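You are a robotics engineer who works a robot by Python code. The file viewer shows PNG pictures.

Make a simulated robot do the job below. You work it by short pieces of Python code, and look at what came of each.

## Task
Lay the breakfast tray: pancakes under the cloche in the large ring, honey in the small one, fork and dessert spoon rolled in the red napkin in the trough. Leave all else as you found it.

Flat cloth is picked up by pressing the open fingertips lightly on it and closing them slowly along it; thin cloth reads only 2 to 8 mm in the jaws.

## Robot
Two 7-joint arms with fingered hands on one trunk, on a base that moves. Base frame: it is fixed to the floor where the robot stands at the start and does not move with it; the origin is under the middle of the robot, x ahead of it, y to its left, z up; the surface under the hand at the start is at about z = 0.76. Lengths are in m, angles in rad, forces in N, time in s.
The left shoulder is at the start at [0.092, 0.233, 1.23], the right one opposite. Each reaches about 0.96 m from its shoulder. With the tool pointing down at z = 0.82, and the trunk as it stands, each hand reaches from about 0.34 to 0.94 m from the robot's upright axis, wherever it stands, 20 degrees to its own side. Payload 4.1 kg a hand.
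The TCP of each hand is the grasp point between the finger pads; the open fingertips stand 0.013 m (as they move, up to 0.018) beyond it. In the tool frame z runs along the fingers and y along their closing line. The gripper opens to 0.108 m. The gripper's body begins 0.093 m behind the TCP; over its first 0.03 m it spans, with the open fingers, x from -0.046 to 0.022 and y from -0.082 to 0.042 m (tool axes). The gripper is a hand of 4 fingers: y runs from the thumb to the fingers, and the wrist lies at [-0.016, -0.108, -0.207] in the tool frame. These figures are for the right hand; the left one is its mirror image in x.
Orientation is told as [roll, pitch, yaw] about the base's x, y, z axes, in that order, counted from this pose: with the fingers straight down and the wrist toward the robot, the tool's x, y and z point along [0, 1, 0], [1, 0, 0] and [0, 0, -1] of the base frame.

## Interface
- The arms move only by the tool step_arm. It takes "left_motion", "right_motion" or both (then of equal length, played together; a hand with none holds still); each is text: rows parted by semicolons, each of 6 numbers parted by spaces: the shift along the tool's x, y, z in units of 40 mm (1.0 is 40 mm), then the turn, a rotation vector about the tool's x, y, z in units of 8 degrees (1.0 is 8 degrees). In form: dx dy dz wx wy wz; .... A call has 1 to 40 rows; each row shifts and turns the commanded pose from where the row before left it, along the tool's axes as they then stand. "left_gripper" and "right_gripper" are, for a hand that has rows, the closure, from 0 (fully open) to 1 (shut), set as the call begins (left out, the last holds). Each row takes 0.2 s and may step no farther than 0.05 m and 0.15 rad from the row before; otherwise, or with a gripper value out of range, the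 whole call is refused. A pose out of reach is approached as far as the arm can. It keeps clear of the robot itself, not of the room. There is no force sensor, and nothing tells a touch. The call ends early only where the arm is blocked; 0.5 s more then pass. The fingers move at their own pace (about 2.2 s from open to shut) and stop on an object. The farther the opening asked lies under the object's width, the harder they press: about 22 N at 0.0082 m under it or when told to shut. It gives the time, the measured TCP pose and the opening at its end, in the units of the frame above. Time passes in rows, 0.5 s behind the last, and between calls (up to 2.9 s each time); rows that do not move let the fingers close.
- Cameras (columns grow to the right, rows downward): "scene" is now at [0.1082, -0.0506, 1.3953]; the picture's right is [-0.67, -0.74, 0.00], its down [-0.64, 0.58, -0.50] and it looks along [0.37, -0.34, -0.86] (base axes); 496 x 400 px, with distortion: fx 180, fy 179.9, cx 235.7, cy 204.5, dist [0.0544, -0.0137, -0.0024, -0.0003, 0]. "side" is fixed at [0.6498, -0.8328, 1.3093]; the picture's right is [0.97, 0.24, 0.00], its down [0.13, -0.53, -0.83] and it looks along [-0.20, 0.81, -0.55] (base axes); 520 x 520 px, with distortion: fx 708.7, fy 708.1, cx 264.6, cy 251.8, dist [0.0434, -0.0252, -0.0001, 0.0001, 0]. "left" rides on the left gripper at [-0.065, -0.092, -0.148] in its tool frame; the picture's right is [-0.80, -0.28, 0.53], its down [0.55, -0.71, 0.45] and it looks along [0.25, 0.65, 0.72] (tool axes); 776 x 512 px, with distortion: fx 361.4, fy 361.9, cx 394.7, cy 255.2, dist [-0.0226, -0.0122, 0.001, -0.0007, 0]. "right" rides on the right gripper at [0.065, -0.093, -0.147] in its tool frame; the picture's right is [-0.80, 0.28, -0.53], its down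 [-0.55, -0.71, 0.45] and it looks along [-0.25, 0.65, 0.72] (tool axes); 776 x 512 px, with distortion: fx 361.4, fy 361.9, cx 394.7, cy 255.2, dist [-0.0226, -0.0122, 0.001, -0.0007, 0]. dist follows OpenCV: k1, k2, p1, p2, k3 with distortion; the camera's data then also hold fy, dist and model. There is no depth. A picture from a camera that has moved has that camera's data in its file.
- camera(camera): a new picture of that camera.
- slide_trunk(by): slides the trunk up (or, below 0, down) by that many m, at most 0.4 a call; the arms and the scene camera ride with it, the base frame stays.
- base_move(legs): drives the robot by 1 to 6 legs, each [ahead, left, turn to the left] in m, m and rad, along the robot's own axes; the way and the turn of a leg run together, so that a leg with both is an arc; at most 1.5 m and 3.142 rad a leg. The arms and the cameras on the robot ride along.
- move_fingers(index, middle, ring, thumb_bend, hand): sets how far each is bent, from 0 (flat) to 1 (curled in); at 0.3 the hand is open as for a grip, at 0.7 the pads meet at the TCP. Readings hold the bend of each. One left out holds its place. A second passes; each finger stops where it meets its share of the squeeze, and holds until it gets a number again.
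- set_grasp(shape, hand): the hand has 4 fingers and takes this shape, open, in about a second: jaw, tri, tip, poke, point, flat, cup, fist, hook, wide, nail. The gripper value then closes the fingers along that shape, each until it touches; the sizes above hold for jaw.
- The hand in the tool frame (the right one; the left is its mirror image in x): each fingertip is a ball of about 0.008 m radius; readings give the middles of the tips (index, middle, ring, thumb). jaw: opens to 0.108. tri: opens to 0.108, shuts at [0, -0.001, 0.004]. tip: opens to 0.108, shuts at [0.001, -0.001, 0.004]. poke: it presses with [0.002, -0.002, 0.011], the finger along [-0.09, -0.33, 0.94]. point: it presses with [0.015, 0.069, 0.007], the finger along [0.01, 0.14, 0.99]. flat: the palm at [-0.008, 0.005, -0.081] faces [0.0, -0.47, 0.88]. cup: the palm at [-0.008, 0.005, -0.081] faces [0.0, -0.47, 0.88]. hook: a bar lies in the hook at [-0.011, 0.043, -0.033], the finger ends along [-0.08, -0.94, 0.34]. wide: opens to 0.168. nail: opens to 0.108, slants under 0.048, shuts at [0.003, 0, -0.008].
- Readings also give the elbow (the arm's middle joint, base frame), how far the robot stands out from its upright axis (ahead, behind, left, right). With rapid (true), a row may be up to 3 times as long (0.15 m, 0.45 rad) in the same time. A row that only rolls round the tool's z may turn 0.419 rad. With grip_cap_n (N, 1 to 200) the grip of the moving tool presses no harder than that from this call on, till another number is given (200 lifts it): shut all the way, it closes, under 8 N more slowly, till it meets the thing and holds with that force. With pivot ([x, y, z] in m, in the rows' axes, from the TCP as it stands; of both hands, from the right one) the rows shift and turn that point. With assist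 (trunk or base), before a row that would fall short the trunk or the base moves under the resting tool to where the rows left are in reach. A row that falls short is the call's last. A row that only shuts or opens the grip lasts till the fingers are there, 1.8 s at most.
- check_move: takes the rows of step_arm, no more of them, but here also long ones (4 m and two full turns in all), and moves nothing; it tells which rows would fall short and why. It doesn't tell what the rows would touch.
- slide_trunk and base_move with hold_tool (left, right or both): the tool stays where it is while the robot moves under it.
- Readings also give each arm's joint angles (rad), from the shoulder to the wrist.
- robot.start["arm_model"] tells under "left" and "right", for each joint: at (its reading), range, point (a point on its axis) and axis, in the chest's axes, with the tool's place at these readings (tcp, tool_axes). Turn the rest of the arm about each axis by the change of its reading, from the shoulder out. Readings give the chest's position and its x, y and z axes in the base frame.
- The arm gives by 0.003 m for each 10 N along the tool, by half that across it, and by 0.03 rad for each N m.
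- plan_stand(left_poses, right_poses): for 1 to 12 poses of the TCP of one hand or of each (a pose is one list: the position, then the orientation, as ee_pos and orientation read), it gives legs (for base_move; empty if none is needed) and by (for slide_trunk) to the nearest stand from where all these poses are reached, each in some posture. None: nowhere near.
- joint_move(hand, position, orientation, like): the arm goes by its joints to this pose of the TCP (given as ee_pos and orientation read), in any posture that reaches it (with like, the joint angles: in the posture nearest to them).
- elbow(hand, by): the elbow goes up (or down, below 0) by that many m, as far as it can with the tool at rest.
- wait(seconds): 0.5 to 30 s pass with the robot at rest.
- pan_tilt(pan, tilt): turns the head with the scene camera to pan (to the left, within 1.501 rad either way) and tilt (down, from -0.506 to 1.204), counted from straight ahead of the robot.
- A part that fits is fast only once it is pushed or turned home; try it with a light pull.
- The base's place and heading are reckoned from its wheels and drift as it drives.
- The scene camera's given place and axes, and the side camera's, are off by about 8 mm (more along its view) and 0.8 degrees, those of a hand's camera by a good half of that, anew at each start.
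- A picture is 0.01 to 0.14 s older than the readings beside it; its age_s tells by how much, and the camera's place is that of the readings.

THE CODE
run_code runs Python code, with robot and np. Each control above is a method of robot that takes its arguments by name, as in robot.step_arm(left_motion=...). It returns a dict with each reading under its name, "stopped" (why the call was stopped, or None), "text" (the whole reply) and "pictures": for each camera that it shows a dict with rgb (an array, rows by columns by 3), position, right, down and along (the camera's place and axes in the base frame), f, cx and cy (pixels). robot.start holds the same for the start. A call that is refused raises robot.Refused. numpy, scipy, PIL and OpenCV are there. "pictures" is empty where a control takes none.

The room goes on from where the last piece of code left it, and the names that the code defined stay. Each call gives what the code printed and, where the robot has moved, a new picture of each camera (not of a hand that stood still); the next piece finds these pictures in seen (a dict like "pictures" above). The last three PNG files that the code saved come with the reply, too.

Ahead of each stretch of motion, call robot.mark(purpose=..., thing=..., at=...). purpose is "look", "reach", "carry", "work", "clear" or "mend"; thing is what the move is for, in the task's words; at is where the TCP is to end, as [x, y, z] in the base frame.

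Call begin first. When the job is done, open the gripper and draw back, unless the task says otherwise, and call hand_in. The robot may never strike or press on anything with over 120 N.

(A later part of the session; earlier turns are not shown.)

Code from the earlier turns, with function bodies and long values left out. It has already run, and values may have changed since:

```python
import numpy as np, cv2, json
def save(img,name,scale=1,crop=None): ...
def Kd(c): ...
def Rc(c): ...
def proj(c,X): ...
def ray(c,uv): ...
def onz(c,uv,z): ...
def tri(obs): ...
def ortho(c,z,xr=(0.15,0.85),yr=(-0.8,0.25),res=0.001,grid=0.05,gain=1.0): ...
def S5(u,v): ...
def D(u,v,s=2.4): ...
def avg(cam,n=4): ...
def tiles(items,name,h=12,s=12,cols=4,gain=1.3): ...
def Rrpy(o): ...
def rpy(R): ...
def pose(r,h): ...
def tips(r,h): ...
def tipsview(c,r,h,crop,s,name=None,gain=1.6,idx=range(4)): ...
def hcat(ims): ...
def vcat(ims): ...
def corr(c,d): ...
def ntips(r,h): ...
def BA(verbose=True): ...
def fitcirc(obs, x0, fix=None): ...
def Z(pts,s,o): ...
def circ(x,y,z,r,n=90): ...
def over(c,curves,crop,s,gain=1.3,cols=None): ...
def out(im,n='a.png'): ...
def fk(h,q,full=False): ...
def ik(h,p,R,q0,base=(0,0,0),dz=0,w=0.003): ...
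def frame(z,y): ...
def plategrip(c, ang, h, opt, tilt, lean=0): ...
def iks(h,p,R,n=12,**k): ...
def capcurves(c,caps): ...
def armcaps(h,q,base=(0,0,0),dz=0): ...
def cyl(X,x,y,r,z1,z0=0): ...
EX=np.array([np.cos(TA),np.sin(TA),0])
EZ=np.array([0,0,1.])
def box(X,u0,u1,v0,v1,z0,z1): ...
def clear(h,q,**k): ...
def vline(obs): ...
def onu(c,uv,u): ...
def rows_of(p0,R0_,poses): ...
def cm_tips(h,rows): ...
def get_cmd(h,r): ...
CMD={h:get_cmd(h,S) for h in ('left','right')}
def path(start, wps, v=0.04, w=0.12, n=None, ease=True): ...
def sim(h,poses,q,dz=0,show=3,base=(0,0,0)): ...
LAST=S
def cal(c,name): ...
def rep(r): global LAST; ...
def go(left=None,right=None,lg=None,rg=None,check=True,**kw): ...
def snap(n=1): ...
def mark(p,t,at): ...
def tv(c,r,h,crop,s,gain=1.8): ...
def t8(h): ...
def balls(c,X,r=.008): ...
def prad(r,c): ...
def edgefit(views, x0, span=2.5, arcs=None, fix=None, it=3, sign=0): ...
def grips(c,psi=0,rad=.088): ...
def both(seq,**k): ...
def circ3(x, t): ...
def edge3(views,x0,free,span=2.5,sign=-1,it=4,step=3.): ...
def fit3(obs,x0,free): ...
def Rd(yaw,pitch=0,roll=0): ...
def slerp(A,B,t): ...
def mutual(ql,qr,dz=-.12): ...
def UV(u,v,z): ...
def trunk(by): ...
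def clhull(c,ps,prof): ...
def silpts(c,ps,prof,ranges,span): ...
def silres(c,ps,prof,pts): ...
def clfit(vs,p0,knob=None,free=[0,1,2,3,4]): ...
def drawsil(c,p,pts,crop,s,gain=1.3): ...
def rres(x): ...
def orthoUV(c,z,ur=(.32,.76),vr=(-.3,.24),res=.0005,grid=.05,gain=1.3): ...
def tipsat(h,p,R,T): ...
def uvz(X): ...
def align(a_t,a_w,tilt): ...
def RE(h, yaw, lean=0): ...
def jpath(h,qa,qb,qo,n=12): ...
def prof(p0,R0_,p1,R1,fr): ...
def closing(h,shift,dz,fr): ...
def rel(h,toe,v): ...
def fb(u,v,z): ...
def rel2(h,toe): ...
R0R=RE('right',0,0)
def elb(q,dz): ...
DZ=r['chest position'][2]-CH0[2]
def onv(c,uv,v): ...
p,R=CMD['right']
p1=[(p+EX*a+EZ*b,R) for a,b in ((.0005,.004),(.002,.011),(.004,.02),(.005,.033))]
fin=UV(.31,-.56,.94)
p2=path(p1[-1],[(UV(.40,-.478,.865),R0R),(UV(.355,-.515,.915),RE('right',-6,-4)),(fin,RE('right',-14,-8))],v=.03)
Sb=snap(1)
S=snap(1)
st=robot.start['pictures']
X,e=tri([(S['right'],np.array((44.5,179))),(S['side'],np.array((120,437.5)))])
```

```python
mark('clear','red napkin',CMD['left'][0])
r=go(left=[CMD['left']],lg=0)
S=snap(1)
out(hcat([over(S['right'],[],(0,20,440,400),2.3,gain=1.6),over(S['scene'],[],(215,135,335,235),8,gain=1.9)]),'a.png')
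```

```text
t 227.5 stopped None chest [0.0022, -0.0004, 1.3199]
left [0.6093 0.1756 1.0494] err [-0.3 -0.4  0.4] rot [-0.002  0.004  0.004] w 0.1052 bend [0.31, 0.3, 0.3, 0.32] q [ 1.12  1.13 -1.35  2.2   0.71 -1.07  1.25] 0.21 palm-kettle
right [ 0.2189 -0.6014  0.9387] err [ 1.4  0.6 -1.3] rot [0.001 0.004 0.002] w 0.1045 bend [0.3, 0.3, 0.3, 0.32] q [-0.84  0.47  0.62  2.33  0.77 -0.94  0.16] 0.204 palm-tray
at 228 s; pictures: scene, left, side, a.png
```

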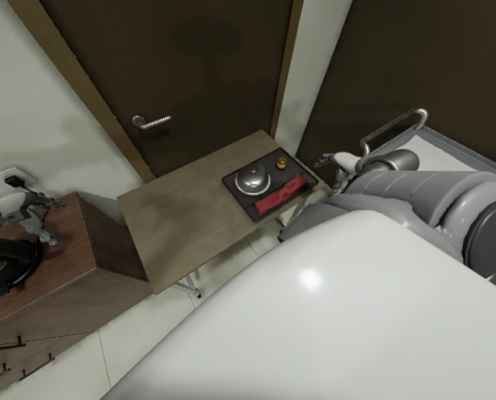

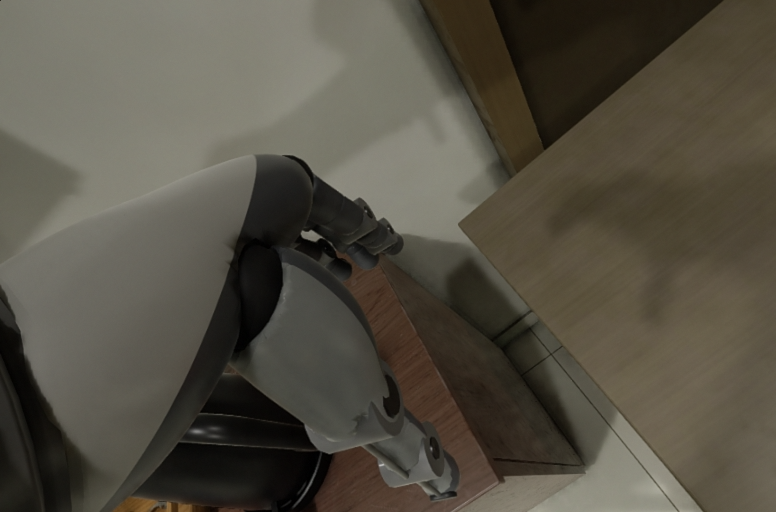

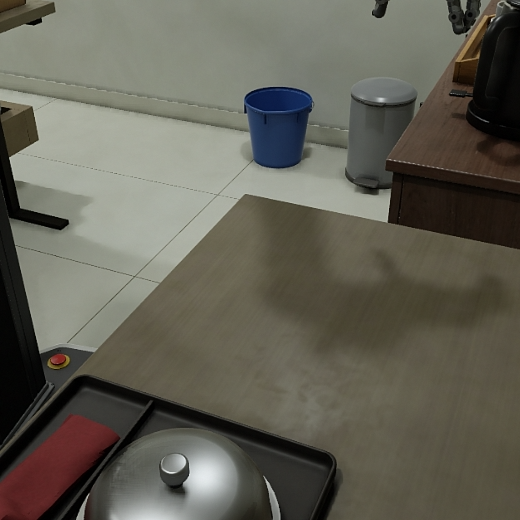

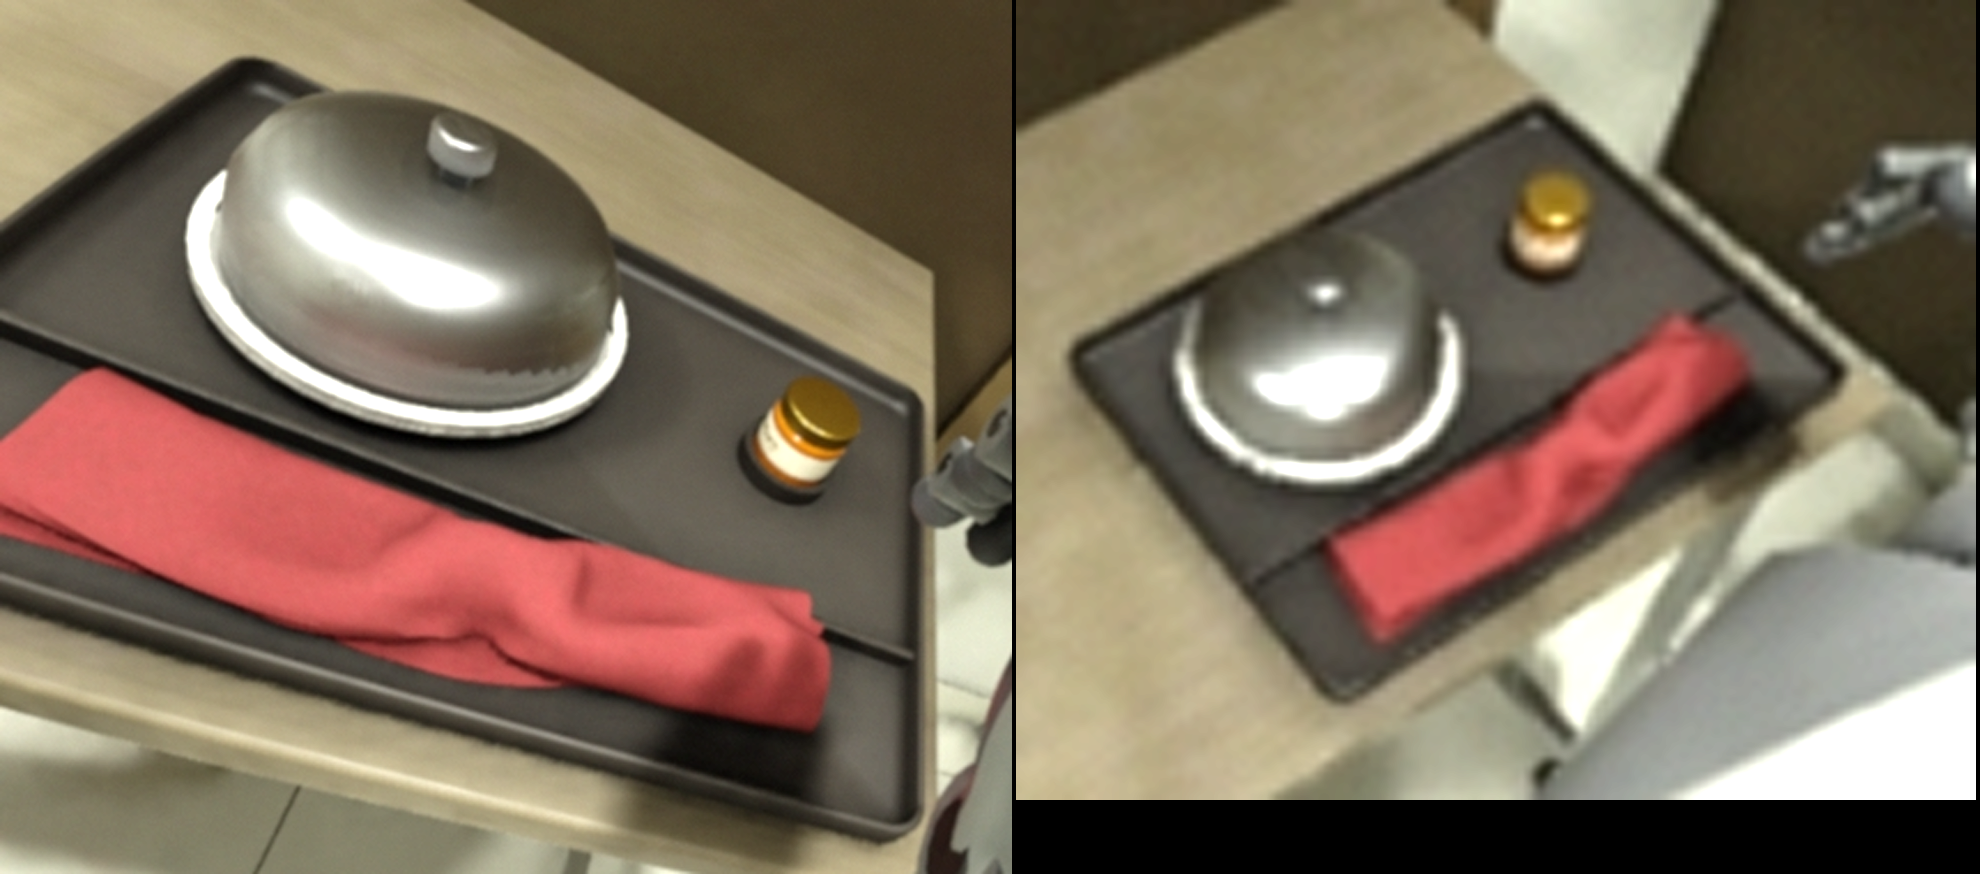

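Request:
hand_in()

```text
Handed in.
```

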